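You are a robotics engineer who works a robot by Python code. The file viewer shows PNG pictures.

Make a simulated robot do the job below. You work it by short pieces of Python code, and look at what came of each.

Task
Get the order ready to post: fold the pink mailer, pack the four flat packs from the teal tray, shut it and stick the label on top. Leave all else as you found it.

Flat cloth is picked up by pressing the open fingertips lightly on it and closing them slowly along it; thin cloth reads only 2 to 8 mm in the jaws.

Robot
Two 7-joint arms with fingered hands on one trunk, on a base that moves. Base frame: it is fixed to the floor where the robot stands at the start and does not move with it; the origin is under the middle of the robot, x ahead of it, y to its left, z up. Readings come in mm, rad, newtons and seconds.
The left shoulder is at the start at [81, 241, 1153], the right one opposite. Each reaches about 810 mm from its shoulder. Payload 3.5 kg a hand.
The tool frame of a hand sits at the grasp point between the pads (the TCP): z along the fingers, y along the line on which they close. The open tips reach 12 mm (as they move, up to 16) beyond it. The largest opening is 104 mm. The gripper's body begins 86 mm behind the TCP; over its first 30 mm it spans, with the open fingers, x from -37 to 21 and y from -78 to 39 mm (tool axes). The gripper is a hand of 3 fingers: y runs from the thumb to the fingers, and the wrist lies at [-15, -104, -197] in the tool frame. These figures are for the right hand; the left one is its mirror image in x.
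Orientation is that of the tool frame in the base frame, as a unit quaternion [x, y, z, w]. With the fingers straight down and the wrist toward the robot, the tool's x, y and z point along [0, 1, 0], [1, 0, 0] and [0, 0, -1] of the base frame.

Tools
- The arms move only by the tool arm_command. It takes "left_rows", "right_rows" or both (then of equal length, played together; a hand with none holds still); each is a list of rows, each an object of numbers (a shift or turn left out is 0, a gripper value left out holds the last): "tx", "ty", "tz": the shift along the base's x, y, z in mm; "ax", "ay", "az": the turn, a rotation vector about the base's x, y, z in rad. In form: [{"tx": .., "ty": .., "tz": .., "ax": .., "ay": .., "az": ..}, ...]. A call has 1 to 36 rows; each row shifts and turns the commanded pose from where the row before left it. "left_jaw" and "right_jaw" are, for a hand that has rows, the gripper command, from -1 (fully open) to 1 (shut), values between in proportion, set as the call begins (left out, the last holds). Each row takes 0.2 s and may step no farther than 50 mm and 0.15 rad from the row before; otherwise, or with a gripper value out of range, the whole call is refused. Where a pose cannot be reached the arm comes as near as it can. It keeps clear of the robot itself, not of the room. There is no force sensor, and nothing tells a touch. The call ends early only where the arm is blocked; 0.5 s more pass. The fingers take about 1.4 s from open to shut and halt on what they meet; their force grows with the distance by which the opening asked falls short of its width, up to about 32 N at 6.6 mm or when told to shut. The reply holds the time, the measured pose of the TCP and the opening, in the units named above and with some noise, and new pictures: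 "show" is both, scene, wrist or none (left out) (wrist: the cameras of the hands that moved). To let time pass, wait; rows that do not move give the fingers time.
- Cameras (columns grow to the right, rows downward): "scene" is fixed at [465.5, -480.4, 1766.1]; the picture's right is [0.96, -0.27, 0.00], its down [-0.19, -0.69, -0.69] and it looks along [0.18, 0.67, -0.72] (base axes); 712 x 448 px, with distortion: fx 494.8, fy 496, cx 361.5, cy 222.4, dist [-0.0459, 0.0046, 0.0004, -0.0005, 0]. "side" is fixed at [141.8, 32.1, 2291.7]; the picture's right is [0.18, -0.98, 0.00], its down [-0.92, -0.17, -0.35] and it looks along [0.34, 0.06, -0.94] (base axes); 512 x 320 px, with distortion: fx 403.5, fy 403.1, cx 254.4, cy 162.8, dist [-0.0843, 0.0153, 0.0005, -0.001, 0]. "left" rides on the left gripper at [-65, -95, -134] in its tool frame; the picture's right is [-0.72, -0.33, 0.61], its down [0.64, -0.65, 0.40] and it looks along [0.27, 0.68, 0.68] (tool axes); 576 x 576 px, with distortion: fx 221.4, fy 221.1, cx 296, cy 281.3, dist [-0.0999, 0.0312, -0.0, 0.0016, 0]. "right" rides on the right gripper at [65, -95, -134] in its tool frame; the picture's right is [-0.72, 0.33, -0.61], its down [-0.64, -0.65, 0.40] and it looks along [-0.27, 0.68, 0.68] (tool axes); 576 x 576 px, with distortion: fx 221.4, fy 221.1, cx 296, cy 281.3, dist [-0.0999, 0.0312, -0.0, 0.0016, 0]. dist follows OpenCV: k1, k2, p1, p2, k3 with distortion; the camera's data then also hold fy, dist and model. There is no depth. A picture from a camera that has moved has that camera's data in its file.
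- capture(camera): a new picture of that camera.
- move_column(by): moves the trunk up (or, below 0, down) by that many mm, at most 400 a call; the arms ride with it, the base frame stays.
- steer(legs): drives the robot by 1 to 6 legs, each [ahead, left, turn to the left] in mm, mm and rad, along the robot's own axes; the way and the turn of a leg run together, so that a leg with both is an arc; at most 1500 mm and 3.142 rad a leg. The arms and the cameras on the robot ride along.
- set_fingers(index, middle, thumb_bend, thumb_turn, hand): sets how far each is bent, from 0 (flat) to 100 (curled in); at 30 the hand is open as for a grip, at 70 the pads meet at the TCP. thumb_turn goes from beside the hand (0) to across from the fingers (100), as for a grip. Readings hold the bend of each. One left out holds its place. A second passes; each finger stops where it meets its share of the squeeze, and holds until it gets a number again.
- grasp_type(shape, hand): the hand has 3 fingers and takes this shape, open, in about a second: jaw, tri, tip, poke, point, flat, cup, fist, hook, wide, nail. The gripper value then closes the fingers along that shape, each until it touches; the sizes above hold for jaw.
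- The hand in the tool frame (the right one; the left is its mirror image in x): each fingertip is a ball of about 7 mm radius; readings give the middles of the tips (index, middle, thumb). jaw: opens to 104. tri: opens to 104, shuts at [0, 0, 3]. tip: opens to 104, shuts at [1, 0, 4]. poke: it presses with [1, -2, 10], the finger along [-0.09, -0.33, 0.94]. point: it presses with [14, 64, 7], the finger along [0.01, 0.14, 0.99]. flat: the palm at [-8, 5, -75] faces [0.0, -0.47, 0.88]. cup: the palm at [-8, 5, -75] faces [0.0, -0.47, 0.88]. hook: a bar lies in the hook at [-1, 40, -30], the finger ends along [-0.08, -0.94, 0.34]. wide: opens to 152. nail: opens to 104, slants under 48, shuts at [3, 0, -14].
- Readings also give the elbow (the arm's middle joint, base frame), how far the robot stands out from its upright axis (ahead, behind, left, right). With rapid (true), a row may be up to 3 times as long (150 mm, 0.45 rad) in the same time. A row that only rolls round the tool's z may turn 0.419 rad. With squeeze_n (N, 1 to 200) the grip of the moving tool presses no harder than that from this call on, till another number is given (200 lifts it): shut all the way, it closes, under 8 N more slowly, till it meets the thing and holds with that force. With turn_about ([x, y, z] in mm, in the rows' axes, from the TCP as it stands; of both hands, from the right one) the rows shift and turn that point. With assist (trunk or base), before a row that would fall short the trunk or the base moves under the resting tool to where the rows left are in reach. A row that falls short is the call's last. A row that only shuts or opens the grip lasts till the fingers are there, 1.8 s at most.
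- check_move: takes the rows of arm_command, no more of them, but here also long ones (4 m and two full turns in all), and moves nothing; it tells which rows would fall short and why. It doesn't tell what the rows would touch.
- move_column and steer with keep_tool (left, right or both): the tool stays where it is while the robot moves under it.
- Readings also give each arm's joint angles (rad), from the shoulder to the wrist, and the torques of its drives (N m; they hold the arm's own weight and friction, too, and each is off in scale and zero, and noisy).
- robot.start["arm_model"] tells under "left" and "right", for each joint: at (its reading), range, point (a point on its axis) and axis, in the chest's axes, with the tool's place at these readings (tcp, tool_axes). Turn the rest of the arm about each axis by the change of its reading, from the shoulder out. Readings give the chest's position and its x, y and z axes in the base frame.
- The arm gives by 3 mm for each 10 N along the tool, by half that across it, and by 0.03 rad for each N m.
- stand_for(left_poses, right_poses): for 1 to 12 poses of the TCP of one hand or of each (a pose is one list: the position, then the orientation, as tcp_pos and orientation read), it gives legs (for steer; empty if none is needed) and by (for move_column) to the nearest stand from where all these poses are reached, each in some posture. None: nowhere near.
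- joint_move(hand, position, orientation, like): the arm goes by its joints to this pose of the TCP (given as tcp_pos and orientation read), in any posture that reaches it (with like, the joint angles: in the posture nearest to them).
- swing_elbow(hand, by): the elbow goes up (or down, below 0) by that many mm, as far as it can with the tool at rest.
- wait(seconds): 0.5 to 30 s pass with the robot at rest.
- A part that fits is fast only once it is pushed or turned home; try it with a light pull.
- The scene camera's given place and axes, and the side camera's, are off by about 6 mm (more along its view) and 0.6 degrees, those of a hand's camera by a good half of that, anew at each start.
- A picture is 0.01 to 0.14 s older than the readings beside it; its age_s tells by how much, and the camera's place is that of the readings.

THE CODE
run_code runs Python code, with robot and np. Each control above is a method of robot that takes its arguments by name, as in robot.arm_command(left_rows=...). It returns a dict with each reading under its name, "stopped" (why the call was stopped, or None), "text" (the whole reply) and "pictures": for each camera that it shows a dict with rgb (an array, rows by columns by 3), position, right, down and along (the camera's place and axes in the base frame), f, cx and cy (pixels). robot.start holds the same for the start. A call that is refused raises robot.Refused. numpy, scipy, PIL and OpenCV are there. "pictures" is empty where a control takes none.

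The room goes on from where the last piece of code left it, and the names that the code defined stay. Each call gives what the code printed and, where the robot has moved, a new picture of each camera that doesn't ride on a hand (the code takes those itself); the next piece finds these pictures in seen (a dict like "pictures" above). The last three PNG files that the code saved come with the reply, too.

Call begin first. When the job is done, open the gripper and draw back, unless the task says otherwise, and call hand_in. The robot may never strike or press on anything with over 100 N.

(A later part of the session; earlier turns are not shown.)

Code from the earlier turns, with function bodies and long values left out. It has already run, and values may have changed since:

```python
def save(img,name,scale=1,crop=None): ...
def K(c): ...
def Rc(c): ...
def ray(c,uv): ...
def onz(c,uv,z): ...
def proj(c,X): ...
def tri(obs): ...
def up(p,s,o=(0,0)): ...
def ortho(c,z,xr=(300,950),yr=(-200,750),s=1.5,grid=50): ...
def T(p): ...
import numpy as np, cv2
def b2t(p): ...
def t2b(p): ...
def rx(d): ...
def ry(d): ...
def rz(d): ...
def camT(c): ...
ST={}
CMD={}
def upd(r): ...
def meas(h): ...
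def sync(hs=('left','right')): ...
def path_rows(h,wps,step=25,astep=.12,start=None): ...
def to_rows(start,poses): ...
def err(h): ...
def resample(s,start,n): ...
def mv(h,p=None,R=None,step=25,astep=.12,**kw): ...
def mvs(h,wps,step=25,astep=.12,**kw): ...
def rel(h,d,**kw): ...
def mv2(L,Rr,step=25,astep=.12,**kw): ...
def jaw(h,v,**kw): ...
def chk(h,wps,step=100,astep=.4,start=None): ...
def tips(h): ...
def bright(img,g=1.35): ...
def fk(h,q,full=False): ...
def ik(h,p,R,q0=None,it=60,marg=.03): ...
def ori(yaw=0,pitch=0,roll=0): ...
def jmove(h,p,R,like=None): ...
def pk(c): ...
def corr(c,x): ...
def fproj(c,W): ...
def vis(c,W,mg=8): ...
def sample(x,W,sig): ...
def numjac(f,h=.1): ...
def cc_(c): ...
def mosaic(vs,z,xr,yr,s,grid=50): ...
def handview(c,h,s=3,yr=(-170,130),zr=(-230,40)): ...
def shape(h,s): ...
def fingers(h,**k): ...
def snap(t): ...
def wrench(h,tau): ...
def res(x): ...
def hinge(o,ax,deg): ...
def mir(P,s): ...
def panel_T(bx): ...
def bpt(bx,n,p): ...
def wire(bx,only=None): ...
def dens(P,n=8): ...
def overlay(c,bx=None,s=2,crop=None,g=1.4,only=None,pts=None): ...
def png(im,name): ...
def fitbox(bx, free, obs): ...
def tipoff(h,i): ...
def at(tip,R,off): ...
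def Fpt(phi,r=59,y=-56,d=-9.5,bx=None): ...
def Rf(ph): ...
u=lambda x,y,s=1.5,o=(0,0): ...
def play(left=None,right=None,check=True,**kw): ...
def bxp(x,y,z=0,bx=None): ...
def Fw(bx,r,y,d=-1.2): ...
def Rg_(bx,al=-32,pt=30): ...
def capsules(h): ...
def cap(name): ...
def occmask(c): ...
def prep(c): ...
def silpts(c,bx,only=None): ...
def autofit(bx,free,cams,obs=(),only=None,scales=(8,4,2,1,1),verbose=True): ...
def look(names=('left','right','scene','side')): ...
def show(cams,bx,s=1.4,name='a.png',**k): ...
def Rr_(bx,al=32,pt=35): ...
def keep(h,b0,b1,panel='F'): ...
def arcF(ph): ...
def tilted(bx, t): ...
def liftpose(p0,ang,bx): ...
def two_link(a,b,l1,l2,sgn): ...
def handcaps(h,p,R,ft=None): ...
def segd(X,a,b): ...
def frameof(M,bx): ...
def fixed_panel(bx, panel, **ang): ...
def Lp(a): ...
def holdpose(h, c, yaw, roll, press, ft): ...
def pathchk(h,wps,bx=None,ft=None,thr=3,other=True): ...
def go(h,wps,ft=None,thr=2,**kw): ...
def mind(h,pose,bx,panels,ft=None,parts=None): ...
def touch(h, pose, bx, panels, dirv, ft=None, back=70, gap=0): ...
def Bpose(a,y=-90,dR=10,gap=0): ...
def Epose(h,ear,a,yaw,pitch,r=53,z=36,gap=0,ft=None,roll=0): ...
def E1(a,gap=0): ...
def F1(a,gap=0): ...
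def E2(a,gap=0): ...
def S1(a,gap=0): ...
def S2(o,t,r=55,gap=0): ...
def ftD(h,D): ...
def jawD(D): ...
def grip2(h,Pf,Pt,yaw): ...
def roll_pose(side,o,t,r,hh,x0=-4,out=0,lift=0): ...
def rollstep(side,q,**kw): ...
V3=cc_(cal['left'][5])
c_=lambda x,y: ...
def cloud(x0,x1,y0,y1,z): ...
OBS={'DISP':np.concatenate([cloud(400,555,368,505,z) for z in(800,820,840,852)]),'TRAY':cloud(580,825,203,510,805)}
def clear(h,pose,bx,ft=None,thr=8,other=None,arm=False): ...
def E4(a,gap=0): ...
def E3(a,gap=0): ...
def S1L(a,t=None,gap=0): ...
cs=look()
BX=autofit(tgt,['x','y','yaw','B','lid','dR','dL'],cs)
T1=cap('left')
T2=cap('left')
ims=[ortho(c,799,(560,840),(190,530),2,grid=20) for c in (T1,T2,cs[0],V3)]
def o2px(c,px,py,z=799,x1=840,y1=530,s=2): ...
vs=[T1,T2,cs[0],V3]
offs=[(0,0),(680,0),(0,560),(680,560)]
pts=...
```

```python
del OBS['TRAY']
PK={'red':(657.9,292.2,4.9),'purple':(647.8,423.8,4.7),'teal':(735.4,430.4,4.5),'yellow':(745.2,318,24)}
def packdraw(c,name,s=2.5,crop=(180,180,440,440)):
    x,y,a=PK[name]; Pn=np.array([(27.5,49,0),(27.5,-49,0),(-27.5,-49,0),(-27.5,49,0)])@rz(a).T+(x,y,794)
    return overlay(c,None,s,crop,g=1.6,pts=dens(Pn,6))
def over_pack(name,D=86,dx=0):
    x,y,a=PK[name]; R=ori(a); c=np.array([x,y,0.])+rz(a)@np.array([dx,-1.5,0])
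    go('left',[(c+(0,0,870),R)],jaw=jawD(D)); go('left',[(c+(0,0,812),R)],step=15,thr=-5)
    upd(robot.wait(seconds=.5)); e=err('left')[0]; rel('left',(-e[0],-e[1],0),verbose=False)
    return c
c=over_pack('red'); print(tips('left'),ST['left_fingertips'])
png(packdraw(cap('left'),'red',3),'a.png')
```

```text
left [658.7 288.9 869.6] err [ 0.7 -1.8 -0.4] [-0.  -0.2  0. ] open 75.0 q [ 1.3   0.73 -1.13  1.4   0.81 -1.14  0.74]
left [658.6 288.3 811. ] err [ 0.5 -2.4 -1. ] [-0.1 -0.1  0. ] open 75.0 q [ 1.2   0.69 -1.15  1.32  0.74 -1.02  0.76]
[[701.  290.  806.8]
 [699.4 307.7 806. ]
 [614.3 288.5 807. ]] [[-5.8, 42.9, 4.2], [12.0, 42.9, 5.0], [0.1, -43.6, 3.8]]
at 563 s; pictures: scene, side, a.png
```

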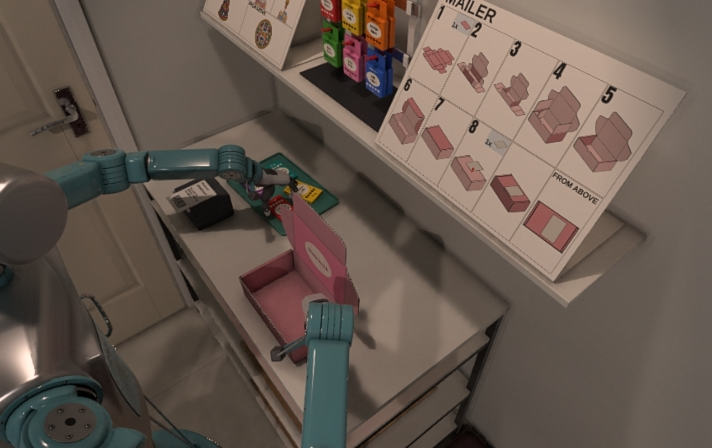

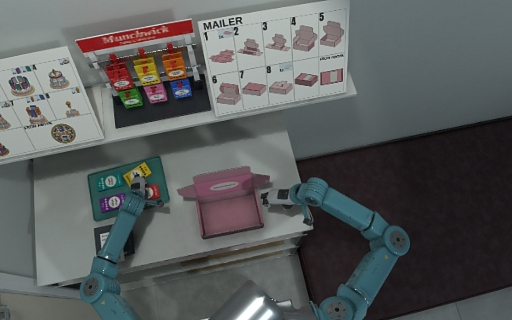

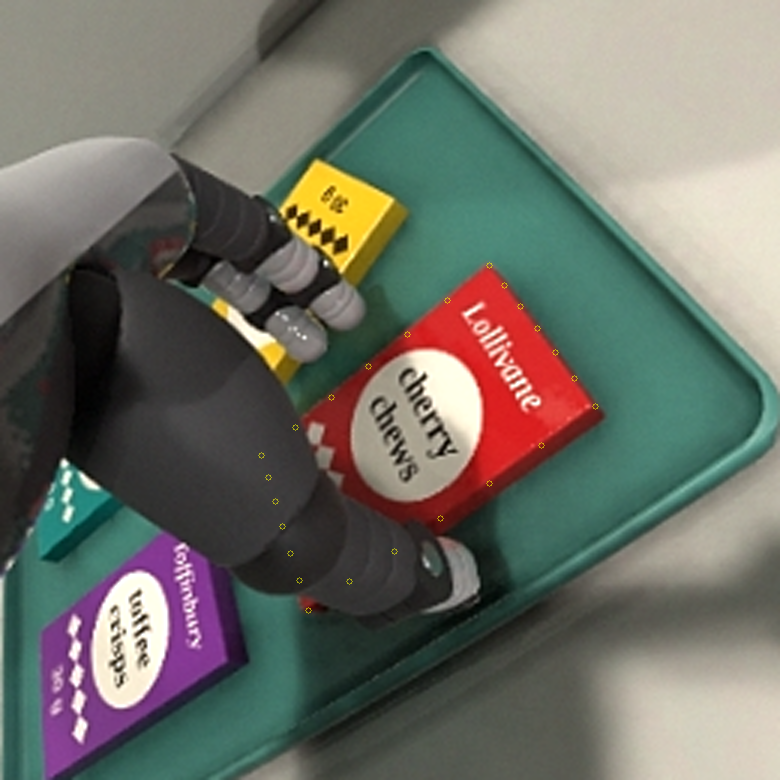

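```python
def probe_down(h,zmin,thr=1.3,step=1,z0=None):
    if z0 is not None: mv(h,np.r_[CMD[h][0][:2],z0],step=4,verbose=False)
    log=[]
    while CMD[h][0][2]>zmin:
        rel(h,(0,0,-step),verbose=False); e=err(h)[0][2]; log.append((round(CMD[h][0][2],1),round(e,1),round(tips(h)[:,2].min()-7,1)))
        if e>thr: break
    print([tuple(map(float,l)) for l in log])
probe_down('left',791,z0=800)
rel('left',(0,0,1.5),verbose=False); ZG=CMD['left'][0][2]
jaw('left',1,squeeze_n=7); print(ST['left_fingertips'],tips('left'))
rel('left',(0,0,25),step=6); print(ST['left_fingertips'])
png(packdraw(cap('left'),'red',3),'a.png')
```

```text
[(799.0, -0.4, 786.7), (798.0, -1.0, 785.0), (797.0, -0.4, 784.6), (796.0, 1.4, 785.6)]
left [658.1 291.8 797.6] err [ 0.6 -1.4  0.1] [-0.  -0.2  0. ] open 54.3 q [ 1.19  0.69 -1.17  1.28  0.73 -0.97  0.76]
[[-6.0, 31.3, 4.5], [11.3, 34.5, 4.5], [0.3, -35.9, 3.2]] [[689.8 288.5 793.2]
 [691.6 306.  793.2]
 [622.4 289.  794.3]]
left [657.8 291.8 821.1] err [ 0.3 -1.4 -1.4] [-0.  -0.2  0. ] open 50.9 q [ 1.23  0.71 -1.15  1.33  0.76 -1.03  0.75]
[[-6.0, 31.3, 4.5], [11.2, 33.1, 4.3], [0.3, -35.2, 3.7]]
at 569 s; pictures: scene, side, a.png
```

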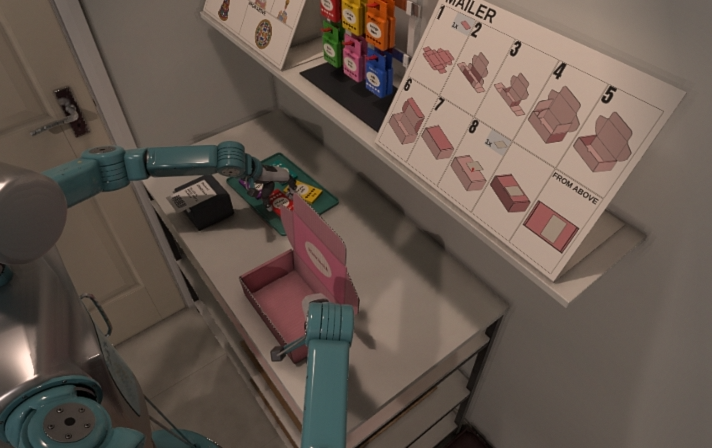

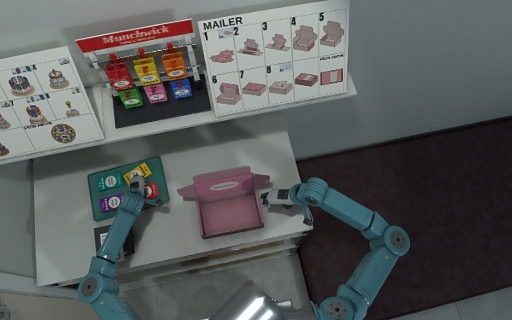

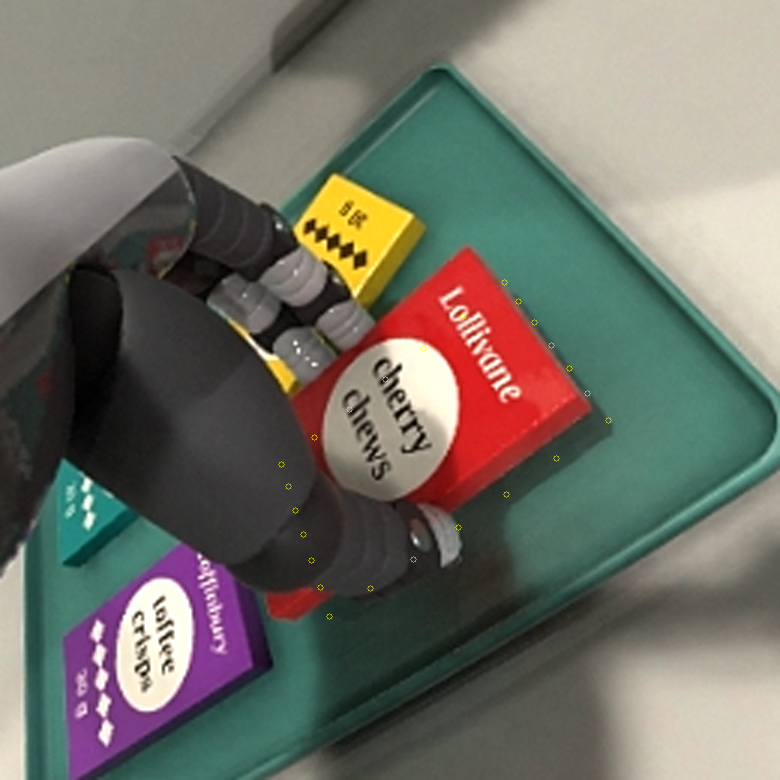

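```python
go('right',[((470,-260,930),None)])
def to_box(yb,layer):
    R=ori(BX['yaw']-90)
    top=bxp(9,yb,112)
    go('left',[(np.r_[CMD['left'][0][:2],897],None),((CMD['left'][0][0]*0+565,290,897),ori(-40)),((512,180,897),ori(-85)),(top,R)],step=18,astep=.1)
    print(ST['left_fingertips'],ST['left_opening'])
    zt=ZG-1.8+9*layer
    go('left',[(np.r_[top[:2],zt+12],R)],step=12,thr=0)
    return zt
zt=to_box(-38,0)
cs=look(); b=autofit(BX,['x','y','yaw'],cs); show(cs,BX)
```

```text
right [ 468.6 -259.9  929.6] err [-1.4  0.1 -0.4] [-0.1 -0.3  0. ] open 42.2 q [ 1.13  1.18 -0.9   1.94  1.69 -1.15 -0.5 ]
left [519.5 -50.5 895.4] err [ 0.2 -2.2 -0.3] [ 0.  -0.4 -0. ] open 50.9 q [ 1.4   0.21 -1.23  1.32  1.52 -1.18 -0.59]
[[-6.0, 31.3, 4.5], [11.6, 32.4, 3.6], [-1.4, -33.9, 3.5]] 50.9
Traceback (most recent call last):
  File "code94", line 11, in <module>
    zt=to_box(-38,0)
  File "code94", line 9, in to_box
    go('left',[(np.r_[top[:2],zt+12],R)],step=12,thr=0)
    ~~^^^^^^^^^^^^^^^^^^^^^^^^^^^^^^^^^^^^^^^^^^^^^^^^^
  File "code50", line 10, in go
    if o: raise RuntimeError('would touch:\n'+'\n'.join(o[:3]+o[3:][-3:]))
          ^^^^^^^^^^^^^^^^^^^^^^^^^^^^^^^^^^^^^^^^^^^^^^^^^^^^^^^^^^^^^^^^
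RuntimeError: would touch:
  7/8 [519. -48. 819.]: mid1/iR:-1
  8/8 [519. -48. 808.]: mid1/iR:-0
at 578 s; pictures: scene, side
```

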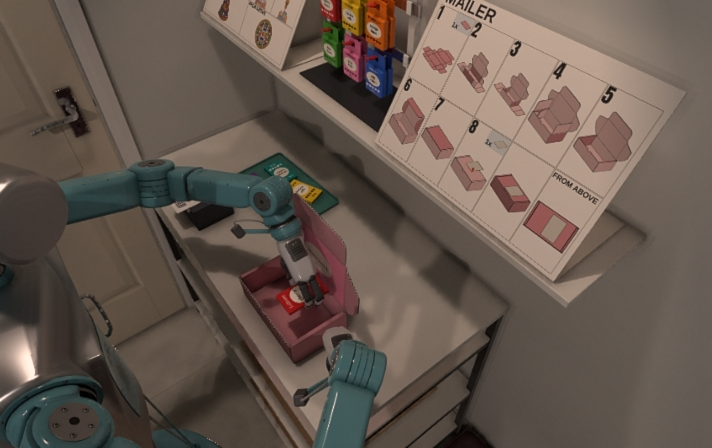

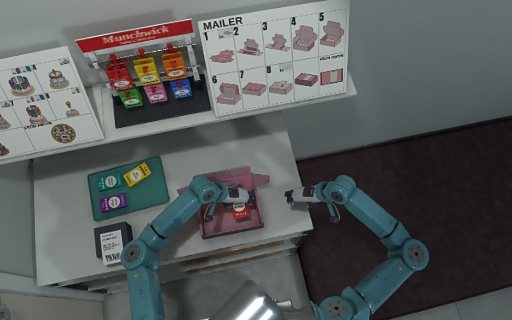

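```python
def put_down(layer):
    R=ori(BX['yaw']-90); top=bxp(9,0,112); zt=ZG-1.8+9*layer
    go('left',[(top,R),(np.r_[top[:2],zt+10],R)],step=12,thr=0)
    probe_down('left',zt-4,z0=zt+4,thr=.9)
    rel('left',(0,0,1),verbose=False)
    jaw('left',jawD(84),squeeze_n=200); 
    rel('left',(0,0,12),step=4,verbose=False)
    go('left',[(top,R)],step=20,thr=0)
put_down(0)
go('left',[((505,150,900),ori(-75))])
cs=look(); b=autofit(BX,['x','y','yaw'],cs); show(cs,None)
```

```text
left [519.1 -12.2 804.4] err [-0.4 -1.9 -1.3] [ 0.2  0.1 -0. ] open 50.9 q [ 1.24  0.28 -1.26  1.28  1.5  -1.08 -0.76]
[(798.7, -1.3, 785.8), (797.7, -1.2, 784.9), (796.7, -1.1, 784.0), (795.7, -0.6, 784.6), (794.7, 0.4, 783.8), (793.7, 1.3, 783.8)]
left [519.5 -10.2 795. ] err [0.  0.1 0.3] [-0.1  0.1  0.1] open 71.3 q [ 1.23  0.27 -1.26  1.26  1.49 -1.06 -0.79]
left [518.9 -12.6 895.1] err [-0.6 -2.3 -0.6] [0.  0.1 0.1] open 69.0 q [ 1.39  0.31 -1.21  1.4   1.55 -1.2  -0.62]
left [504.6 147.6 898.3] err [-0.4 -2.4 -1.7] [-0.  -0.1 -0. ] open 69.0 q [ 1.28  0.81 -1.11  1.76  1.57 -1.15 -0.5 ]
x=511.1(0.2) y=-10.6(0.4) yaw=-0.4(0.1) | n 1912 inl 0.84
at 590 s; pictures: scene, side, a.png
```

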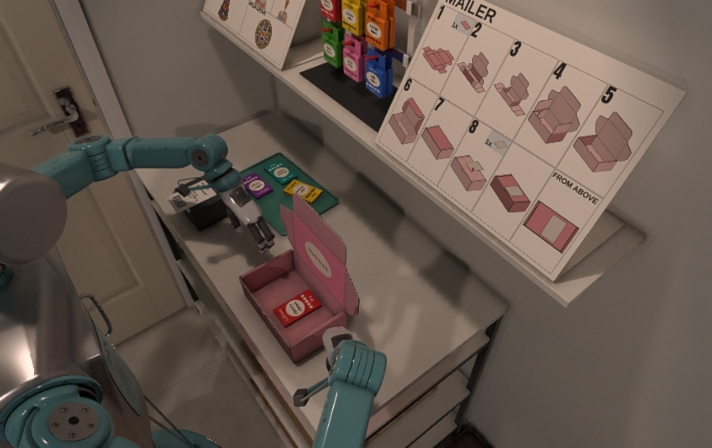

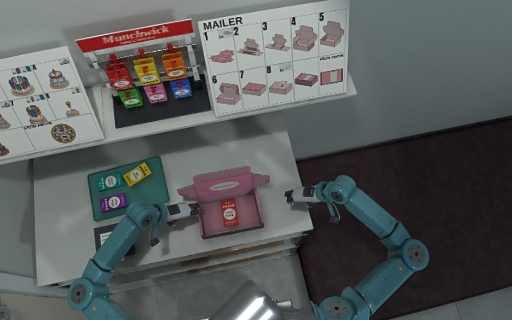

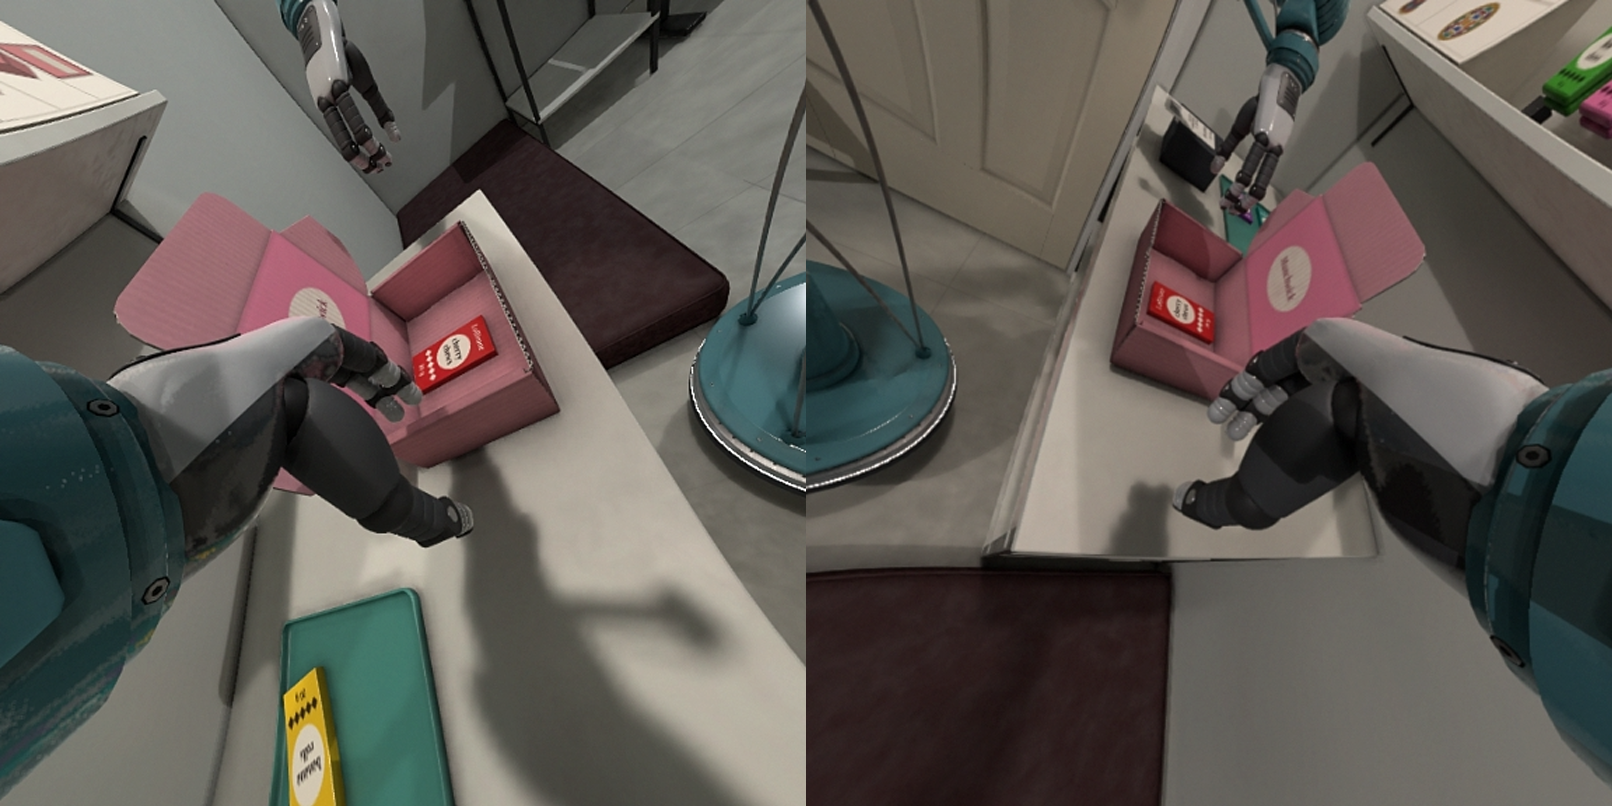

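```python
def pick(name,D=86,dx=0):
    global ZG
    go('left',[((565,290,900),ori(-35)),((PK[name][0],PK[name][1],900),ori(PK[name][2]))])
    over_pack(name,D,dx); im0=packdraw(cap('left'),name,2.5)
    probe_down('left',793,z0=800,thr=.9)
    rel('left',(0,0,1.2),verbose=False); ZG=CMD['left'][0][2]
    jaw('left',1,squeeze_n=7); print(ST['left_fingertips'])
    rel('left',(0,0,25),step=6); print(ST['left_fingertips'])
    png(np.hstack([im0,packdraw(cap('left'),name,2.5)]),'a.png')
pick('purple')
```

```text
left [646.1 424.8 898.2] err [-1.7  1.  -1.8] [-0.   0.3 -0.1] open 69.0 q [ 1.34  0.95 -1.09  1.26  1.08 -1.03  0.38]
left [647.4 420.7 868.4] err [-0.5 -1.6 -1.6] [ 0.1  0.1 -0.5] open 70.0 q [ 1.29  0.93 -1.1   1.24  1.06 -0.97  0.39]
left [647.5 421.2 810.8] err [-0.4 -1.1 -1.2] [ 0.   0.2 -0.5] open 70.3 q [ 1.19  0.88 -1.1   1.15  1.02 -0.84  0.38]
[(799.0, -0.8, 786.5), (798.0, -0.8, 785.5), (797.0, 0.2, 785.5), (796.0, 1.2, 785.5)]
left [647.1 422.  797.1] err [-1.2 -1.6 -0.1] [0.1 0.2 0.1] open 51.7 q [ 1.17  0.86 -1.1   1.12  1.01 -0.81  0.38]
[[-6.3, 32.1, 3.5], [11.1, 32.8, 4.6], [-0.4, -33.9, 3.1]]
left [647.6 422.  823.3] err [-0.6 -1.6  1.1] [0.1 0.2 0.1] open 51.4 q [ 1.2   0.89 -1.09  1.17  1.02 -0.87  0.39]
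[[-6.3, 32.1, 3.5], [11.1, 32.8, 4.6], [-0.4, -33.9, 3.1]]
at 602 s; pictures: scene, side, a.png
```

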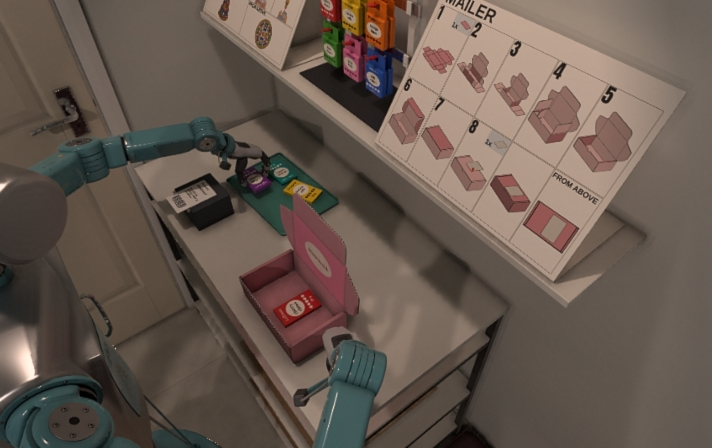

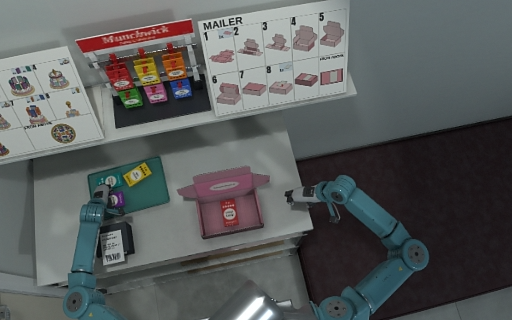

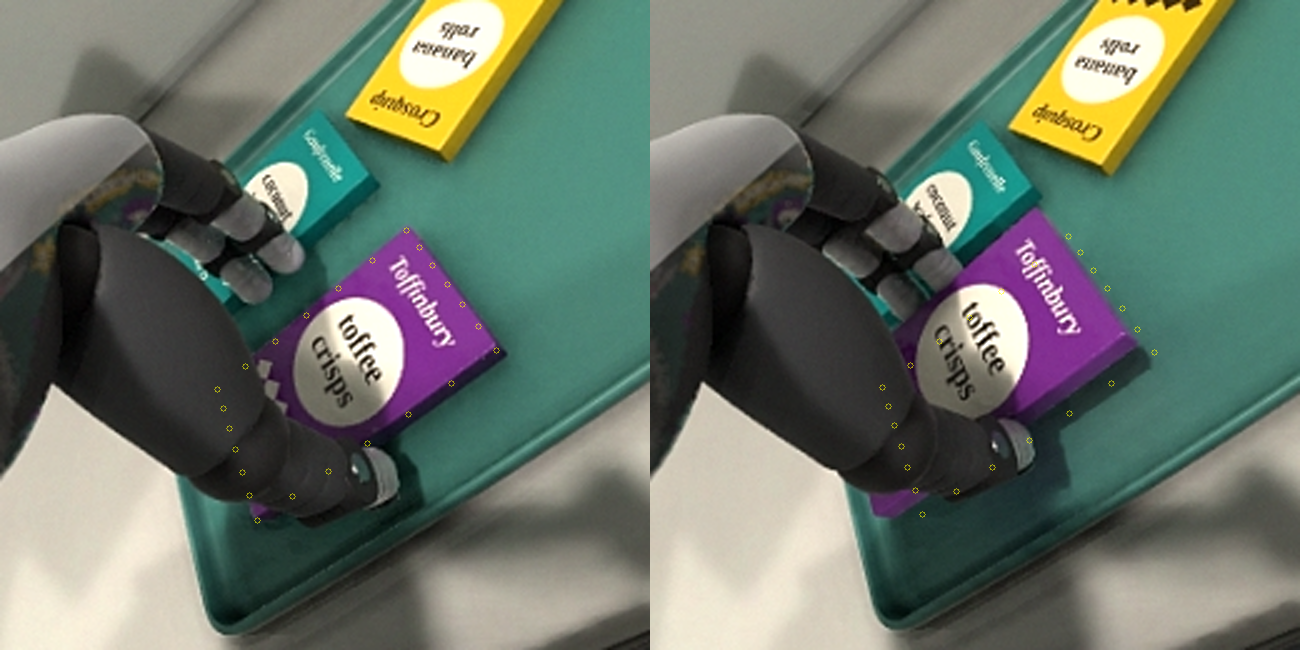

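```python
def carry():
    go('left',[(np.r_[CMD['left'][0][:2],900],None),((575,290,900),ori(-35)),((512,180,900),ori(-85)),(bxp(9,0,114),ori(BX['yaw']-90))],step=18,astep=.1)
    print(ST['left_fingertips'])
carry(); put_down(1)
go('left',[((480,200,920),ori(-70))])
cs=look(); png(np.hstack([overlay(cs[0],None,2.5,(200,120,440,360),g=1.6),overlay(cs[1],None,2.5,(150,110,390,350),g=1.6)]),'a.png')
# rim of the robot's base, for clearance to the table
print(ST['stands out'])
```

```text
left [518.1 -12.1 898.1] err [-1.4 -1.8  0.4] [-0.1 -0.3 -0. ] open 51.0 q [ 1.39  0.32 -1.21  1.41  1.55 -1.2  -0.62]
[[-6.3, 32.1, 3.5], [11.1, 32.8, 4.6], [-1.3, -34.6, 2.9]]
left [520.2 -12.4 815.5] err [ 0.7 -2.1  1.1] [-0.1 -0.3 -0. ] open 51.0 q [ 1.26  0.29 -1.27  1.3   1.51 -1.08 -0.75]
[(807.4, 0.7, 797.2), (806.4, -0.5, 795.0), (805.4, 0.3, 794.8), (804.4, 1.2, 794.7)]
left [520.  -12.2 806.5] err [ 0.5 -1.9  1.1] [-0.1 -0.3 -0. ] open 72.6 q [ 1.25  0.28 -1.27  1.28  1.5  -1.07 -0.77]
left [518.1 -13.6 896. ] err [-1.4 -3.3  0.3] [-0.1 -0.3 -0. ] open 72.7 q [ 1.38  0.31 -1.2   1.41  1.54 -1.21 -0.62]
left [478.6 197.8 919.9] err [-1.4 -2.2 -0.1] [ 0.   0.  -0.3] open 72.7 q [ 1.26  1.   -1.06  1.91  1.63 -1.14 -0.45]
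[522.0, 240.0, 556.0, 584.0]
at 621 s; pictures: scene, side, a.png
```

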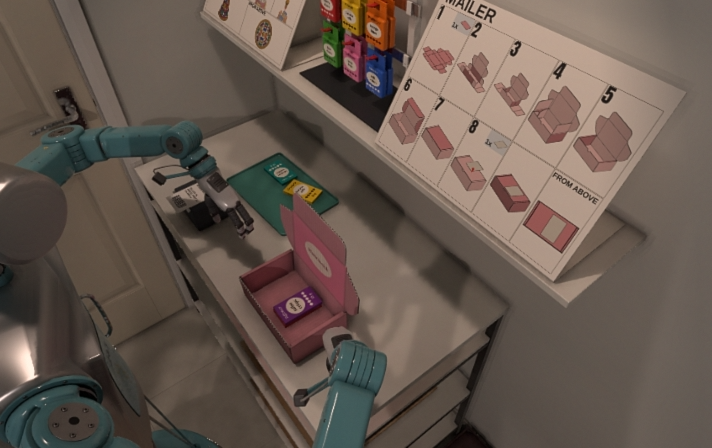

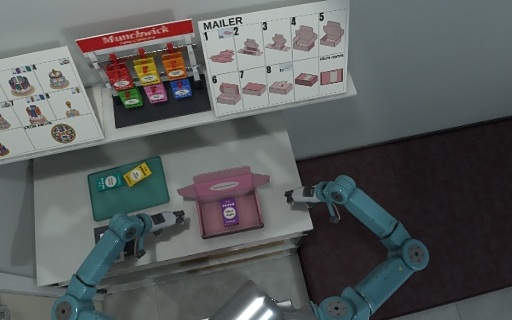

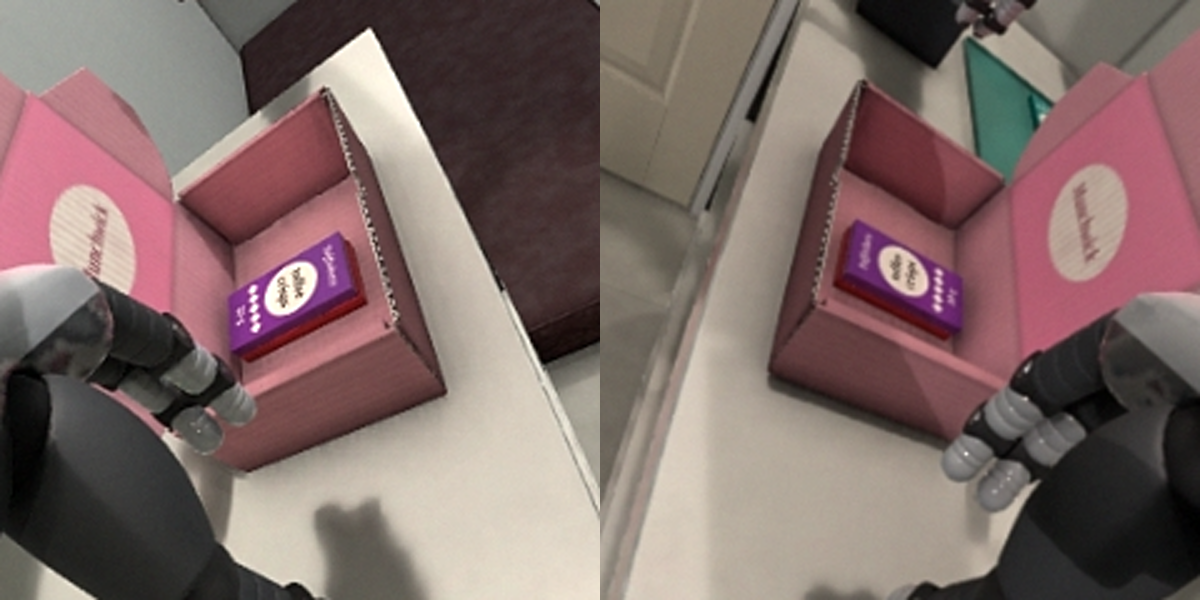

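```python
p0={h:meas(h) for h in('left','right')}
r=upd(robot.steer(legs=[[65,0,0]],keep_tool='both')); upd(robot.wait(seconds=1))
print(ST['robot x, y, heading'],[meas(h)[0]-p0[h][0] for h in p0],ST['left_joint angles'],ST['right_joint angles']); sync()
cs=look(); b=autofit(BX,['x','y','yaw'],cs[:2]); b2=autofit(BX,['x','y','yaw'],cs[2:])
go('left',[((565,300,910),ori(-35)),((700,470,900),ori(-5,-5))]); upd(robot.wait(seconds=.5)); T2=cap('left')
png(ortho(T2,794,(660,840),(210,530),3.5,grid=10),'a.png')
```

```text
[61.4, 24.0, 0.383] [array([ 1. ,  0.1, -0.6]), array([ 0.4,  0.8, -0.1])] [1.185, 1.164, -1.047, 2.176, 1.592, -1.075, -0.323] [1.03, 1.395, -0.88, 2.201, 1.719, -1.028, -0.433]
x=511.6(0.3) y=-9.7(0.5) yaw=-0.2(0.2) | n 783 inl 0.88
x=511.6(0.3) y=-9.7(0.4) yaw=-0.5(0.2) | n 1200 inl 0.97
left [700.1 471.9 902. ] err [0.1 1.9 2. ] [-0.1  0.1 -0.1] open 72.7 q [ 1.35  0.93 -1.    1.01  1.29 -1.1  -0.1 ]
at 628 s; pictures: scene, side, a.png
```

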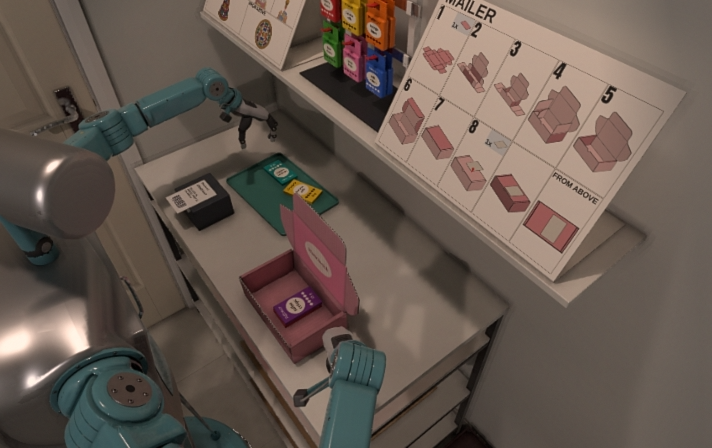

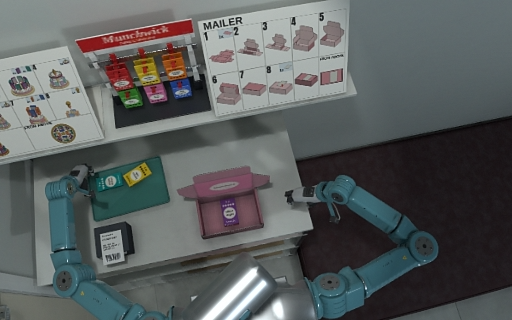

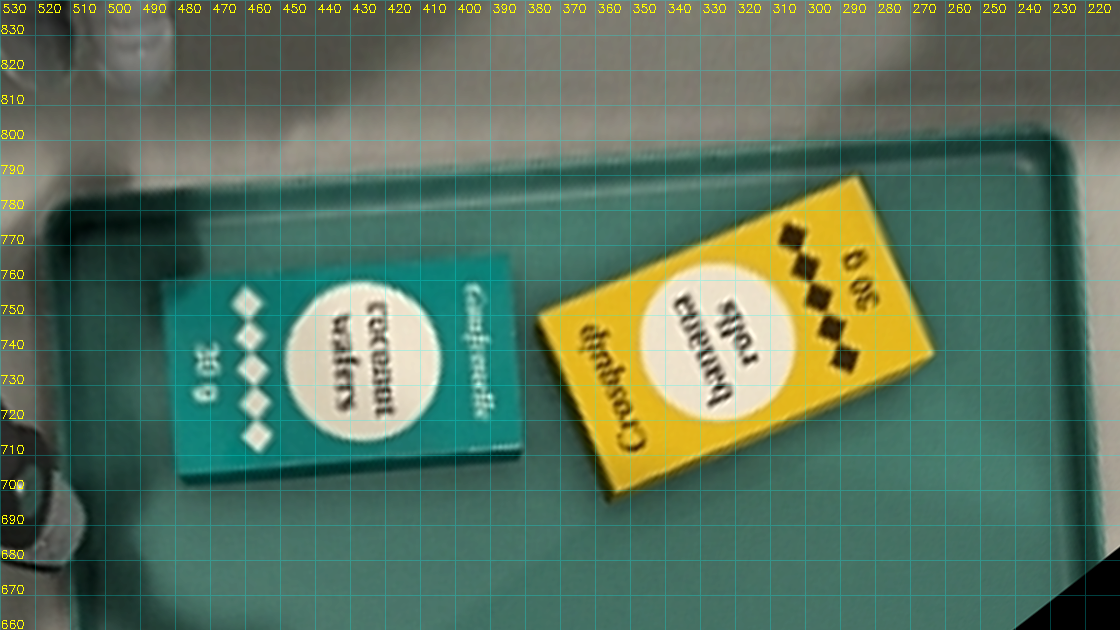

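```python
import inspect
print(PK, BX, ZG)
sync()
print(CMD)
```

```text
{'red': (657.9, 292.2, 4.9), 'purple': (647.8, 423.8, 4.7), 'teal': (735.4, 430.4, 4.5), 'yellow': (745.2, 318, 24)} {'yaw': -0.3, 'F': 88, 'x': 510.5, 'y': -10.2, 'B': 92.0, 'lid': -7.8, 'pitch': 0, 'dR': 8.6, 'eBR': 90, 'eFR': 90, 'dL': -4.3, 'oR': 90, 'sR': 90, 'iR': 90, 'eBL': 90, 'eFL': 90, 'oL': 90, 'sL': 90, 'iL': 90} 797.2
{'left': (array([700.1, 471.7, 901.8]), array([[ 0.1,  1. , -0.1],
       [ 1. , -0.1,  0. ],
       [ 0. , -0.1, -1. ]])), 'right': (array([ 468.6, -259.1,  929.7]), array([[-0.9,  0.4,  0. ],
       [ 0.4,  0.9, -0. ],
       [-0. , -0. , -1. ]]))}
at 628 s; pictures: none, as the robot has not moved
```

```python
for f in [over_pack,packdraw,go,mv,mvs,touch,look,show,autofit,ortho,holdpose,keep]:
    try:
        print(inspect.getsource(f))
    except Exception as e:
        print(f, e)
cams=look()
png(cams[0]['rgb'],'a.png'); png(cv2.resize(cams[2]['rgb'],None,fx=2,fy=2),'b.png')
```

```text
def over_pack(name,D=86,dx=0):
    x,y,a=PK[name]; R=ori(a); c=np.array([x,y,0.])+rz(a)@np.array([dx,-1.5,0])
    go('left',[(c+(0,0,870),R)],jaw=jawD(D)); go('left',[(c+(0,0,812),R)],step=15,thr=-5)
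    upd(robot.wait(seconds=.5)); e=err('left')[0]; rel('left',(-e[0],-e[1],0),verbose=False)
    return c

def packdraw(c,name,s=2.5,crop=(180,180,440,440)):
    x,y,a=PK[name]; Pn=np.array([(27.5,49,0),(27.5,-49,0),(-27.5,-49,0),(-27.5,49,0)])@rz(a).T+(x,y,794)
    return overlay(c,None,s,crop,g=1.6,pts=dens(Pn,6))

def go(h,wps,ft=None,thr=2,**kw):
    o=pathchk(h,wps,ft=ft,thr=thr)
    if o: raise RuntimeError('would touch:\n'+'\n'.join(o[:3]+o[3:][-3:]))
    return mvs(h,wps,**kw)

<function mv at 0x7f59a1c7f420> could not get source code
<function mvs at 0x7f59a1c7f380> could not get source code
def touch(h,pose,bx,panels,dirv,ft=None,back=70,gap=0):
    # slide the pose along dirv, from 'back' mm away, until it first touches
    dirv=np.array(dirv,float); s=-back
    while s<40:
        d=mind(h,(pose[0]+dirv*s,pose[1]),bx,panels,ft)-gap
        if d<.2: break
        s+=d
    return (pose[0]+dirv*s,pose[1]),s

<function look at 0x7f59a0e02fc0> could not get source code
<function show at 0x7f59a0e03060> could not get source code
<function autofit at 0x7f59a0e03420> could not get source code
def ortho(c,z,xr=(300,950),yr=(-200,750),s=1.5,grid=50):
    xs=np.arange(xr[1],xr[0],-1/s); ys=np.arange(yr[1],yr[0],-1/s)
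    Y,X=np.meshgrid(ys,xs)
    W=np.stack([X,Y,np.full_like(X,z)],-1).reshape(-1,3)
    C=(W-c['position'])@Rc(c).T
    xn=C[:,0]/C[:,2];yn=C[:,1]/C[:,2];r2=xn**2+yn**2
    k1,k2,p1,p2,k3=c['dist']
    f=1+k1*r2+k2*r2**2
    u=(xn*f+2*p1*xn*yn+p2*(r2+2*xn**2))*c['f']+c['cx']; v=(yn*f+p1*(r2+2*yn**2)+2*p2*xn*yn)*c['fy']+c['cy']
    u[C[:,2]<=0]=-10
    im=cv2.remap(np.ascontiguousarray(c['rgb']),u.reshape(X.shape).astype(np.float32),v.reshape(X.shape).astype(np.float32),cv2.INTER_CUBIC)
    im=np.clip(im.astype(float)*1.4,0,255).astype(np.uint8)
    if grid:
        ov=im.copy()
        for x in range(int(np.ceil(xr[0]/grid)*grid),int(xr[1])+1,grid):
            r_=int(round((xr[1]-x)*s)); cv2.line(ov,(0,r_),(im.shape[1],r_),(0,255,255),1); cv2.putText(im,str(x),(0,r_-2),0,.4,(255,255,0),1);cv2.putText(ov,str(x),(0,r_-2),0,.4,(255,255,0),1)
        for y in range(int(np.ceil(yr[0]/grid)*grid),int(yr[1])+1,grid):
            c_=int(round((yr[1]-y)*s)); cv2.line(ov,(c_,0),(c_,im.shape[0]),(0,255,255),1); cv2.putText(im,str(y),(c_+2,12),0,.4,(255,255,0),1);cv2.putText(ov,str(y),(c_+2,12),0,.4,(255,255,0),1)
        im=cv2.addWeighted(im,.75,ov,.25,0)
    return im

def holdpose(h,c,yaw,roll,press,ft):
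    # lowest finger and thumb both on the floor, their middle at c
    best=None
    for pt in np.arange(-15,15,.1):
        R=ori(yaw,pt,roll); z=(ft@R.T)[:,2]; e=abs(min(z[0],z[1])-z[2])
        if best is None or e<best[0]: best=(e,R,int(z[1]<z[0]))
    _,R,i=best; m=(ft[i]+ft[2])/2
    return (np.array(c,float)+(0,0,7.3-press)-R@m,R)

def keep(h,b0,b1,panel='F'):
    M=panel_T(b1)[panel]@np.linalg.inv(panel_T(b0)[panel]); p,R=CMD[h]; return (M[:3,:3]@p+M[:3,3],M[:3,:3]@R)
at 628 s; pictures: a.png, b.png
```

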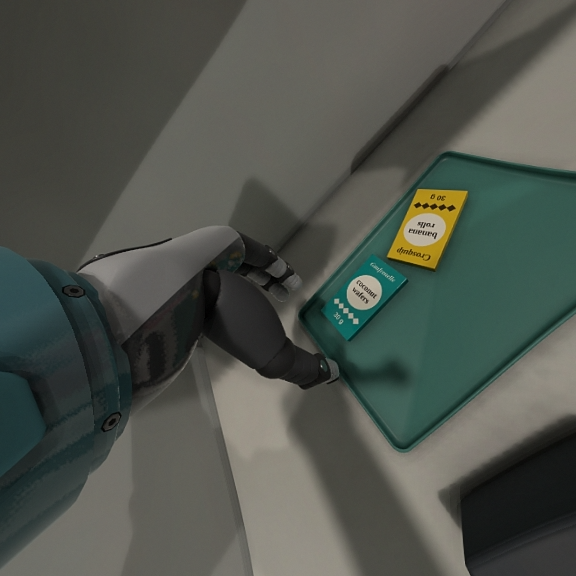

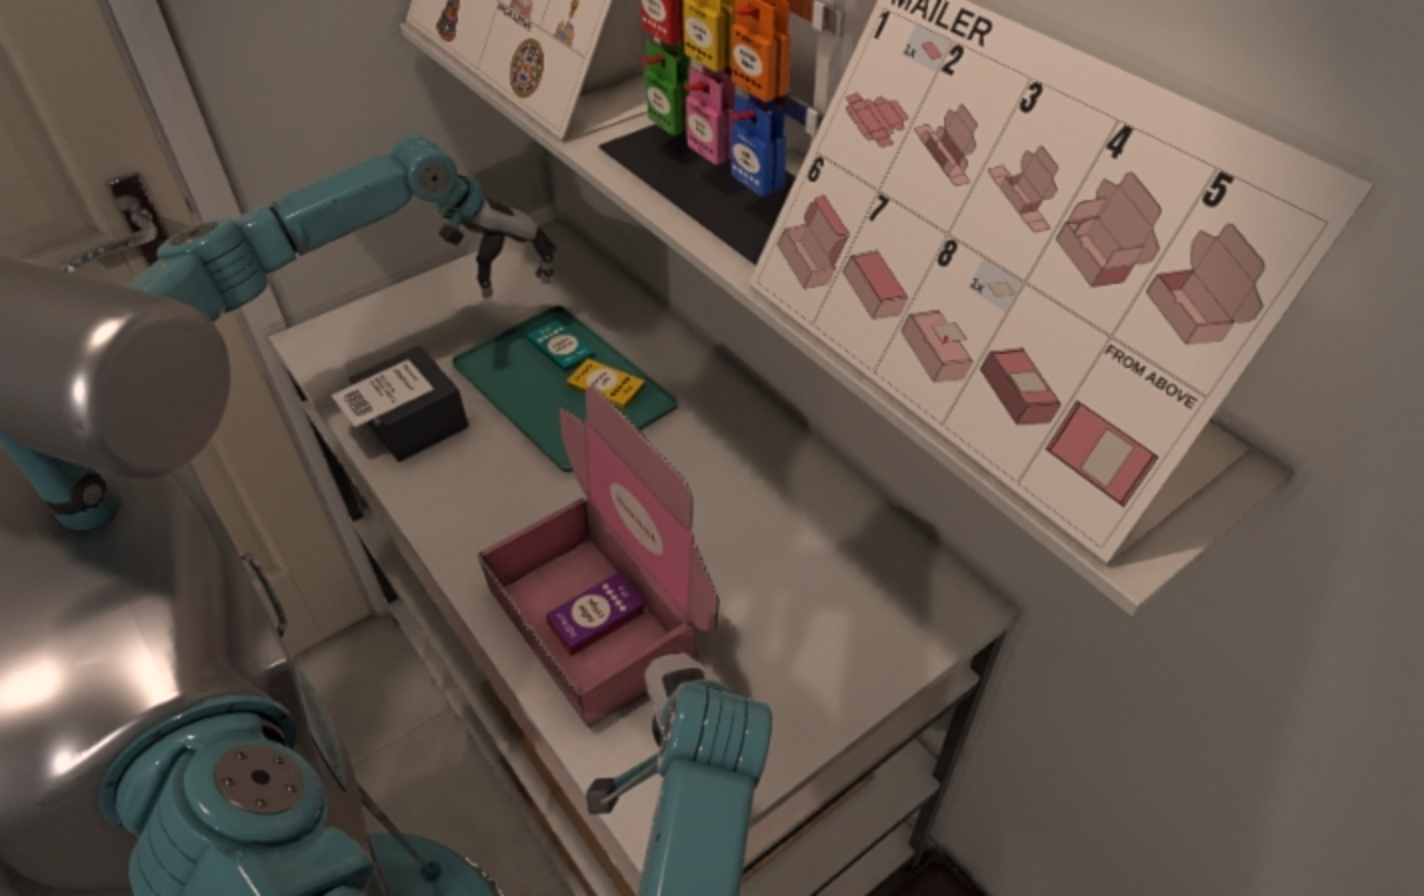

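```python
PK['yellow']=(745,319.5,24); PK['teal']=(736,432,4.5)
x,y,a=PK['yellow']; R=ori(a)
c=np.array([x,y,0.])+rz(a)@np.array([-4,3,0])
go('left',[(c+(0,0,870),R)],jaw=jawD(82)); go('left',[(c+(0,0,818),R)],step=15,thr=-5)
upd(robot.wait(seconds=.5)); e=err('left')[0]; rel('left',(-e[0],-e[1],0),verbose=False)
print(tips('left'))
cl=cap('left')
png(packdraw(cl,'yellow',3),'a.png')
im=ortho(cl,794,(660,830),(240,400),s=5,grid=20)
for t in tips('left'):
    cv2.circle(im,(int((400-t[1])*5),int((830-t[0])*5)),35,(255,0,0),1)
png(im,'b.png')
```

```text
left [739.3 319.4 868.5] err [-0.8 -1.2 -1.5] [-0.1  0.1  0.3] open 69.7 q [ 1.33  0.66 -1.15  1.26  0.68 -1.26  1.02]
left [739.8 320.7 815.4] err [-0.3  0.1 -2.6] [-0.1  0.1  0.1] open 69.7 q [ 1.27  0.63 -1.19  1.18  0.64 -1.14  1.05]
[[779.2 332.  811.7]
 [772.8 347.5 811.6]
 [702.1 303.2 813. ]]
at 632 s; pictures: scene, side, a.png, b.png
```

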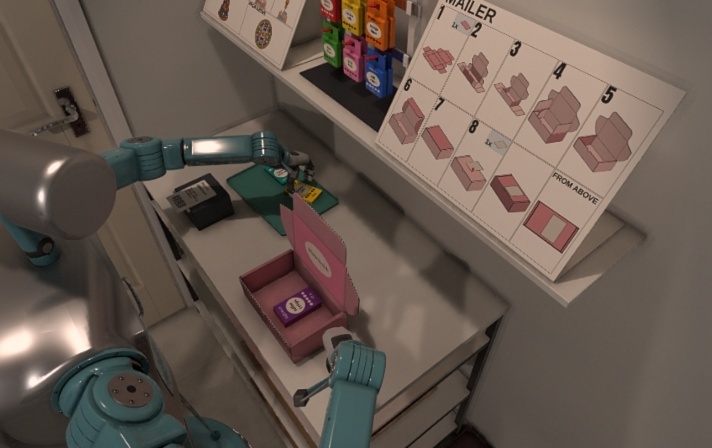

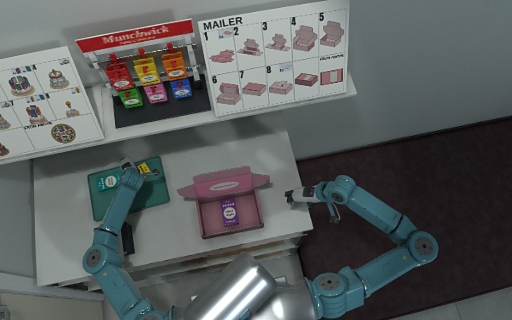

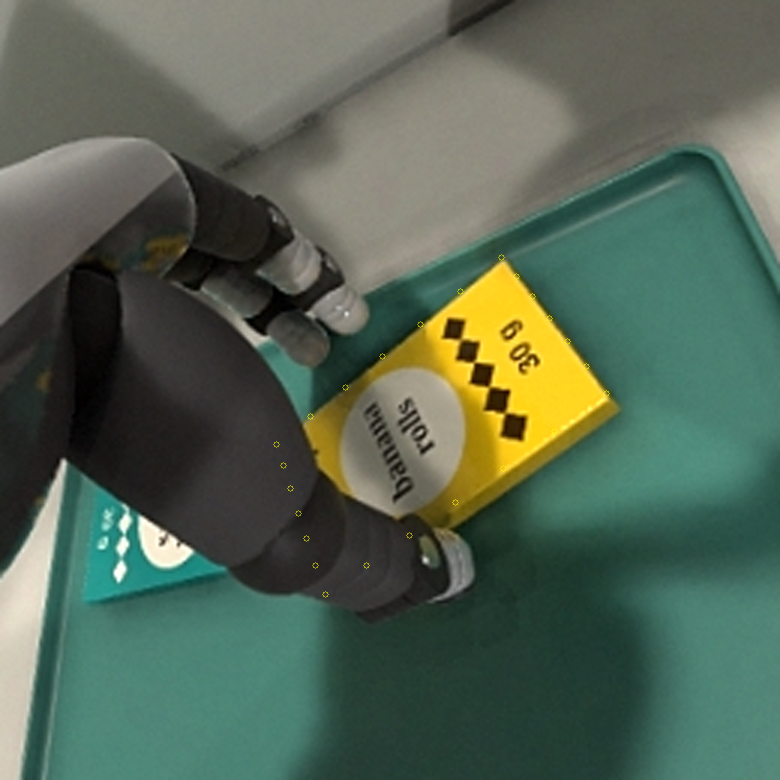

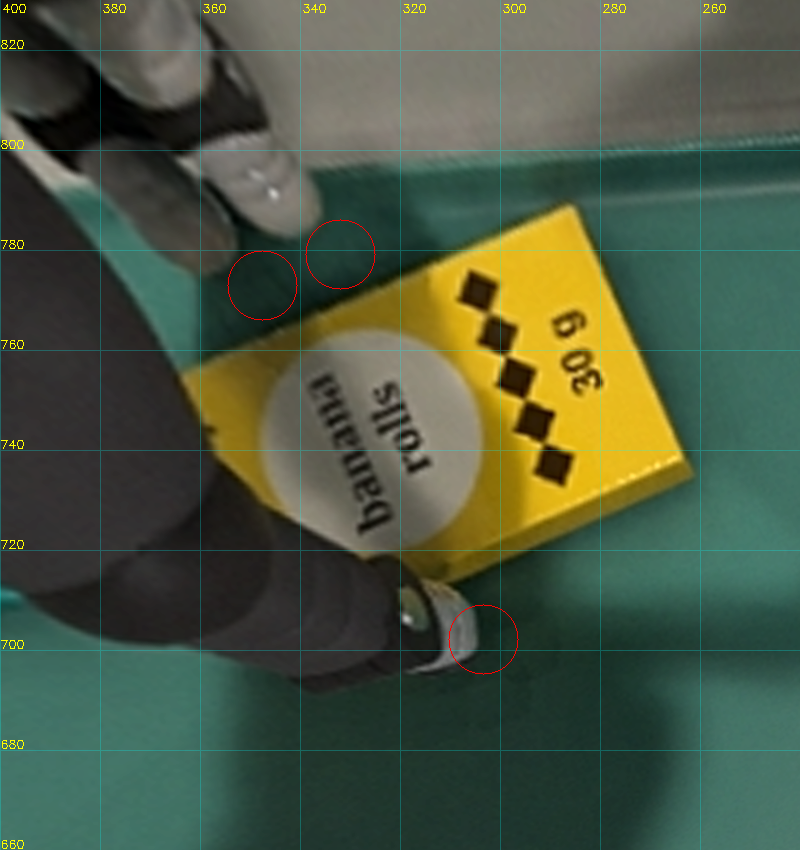

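```python
rel('left',(-1,-.4,0),verbose=False)
mv('left',np.r_[CMD['left'][0][:2],804],step=4)
e0=err('left')[0][2]; print(e0)
probe_down('left',795,thr=e0+1.2)
print(meas('left')[0],tips('left'))
```

```text
left [738.8 318.4 801.7] err [-0.7 -2.  -2.3] [-0.2  0.1  0.1] open 69.7 q [ 1.25  0.62 -1.19  1.16  0.62 -1.11  1.06]
-2.2999999999999545
[(803.0, -1.2, 790.8), (802.0, -0.6, 790.4)]
[737.9 318.6 801.4] [[777.3 330.1 797.5]
 [770.9 345.7 797.4]
 [700.2 301.4 798.8]]
at 635 s; pictures: scene, side
```

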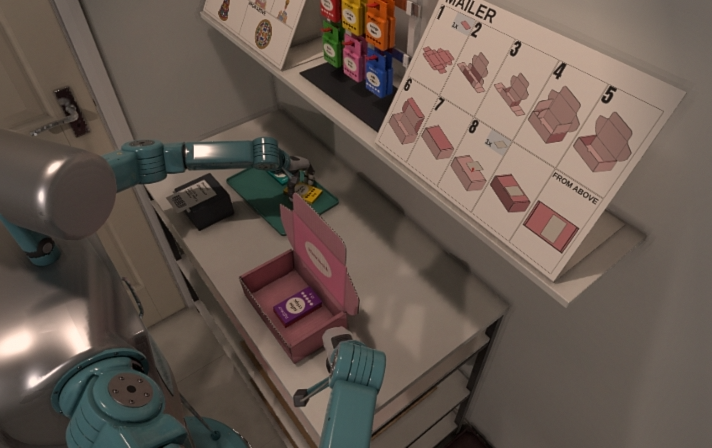

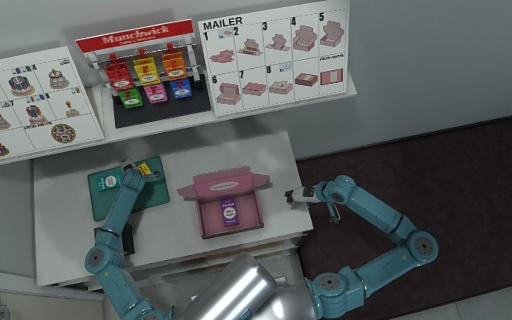

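```python
probe_down('left',794,thr=1.0)
print(meas('left')[0],tips('left'))
png(packdraw(cap('left'),'yellow',3),'a.png')
```

```text
[(801.0, -2.2, 787.8), (800.0, -1.3, 787.7), (799.0, -0.4, 787.6), (798.0, -0.6, 786.4), (797.0, -1.3, 784.8), (796.0, -0.6, 784.7), (795.0, 0.3, 784.8), (794.0, 1.6, 784.9)]
[739.2 317.5 795.6] [[778.6 329.2 792. ]
 [772.1 344.7 791.9]
 [701.2 300.2 792.3]]
at 639 s; pictures: scene, side, a.png
```

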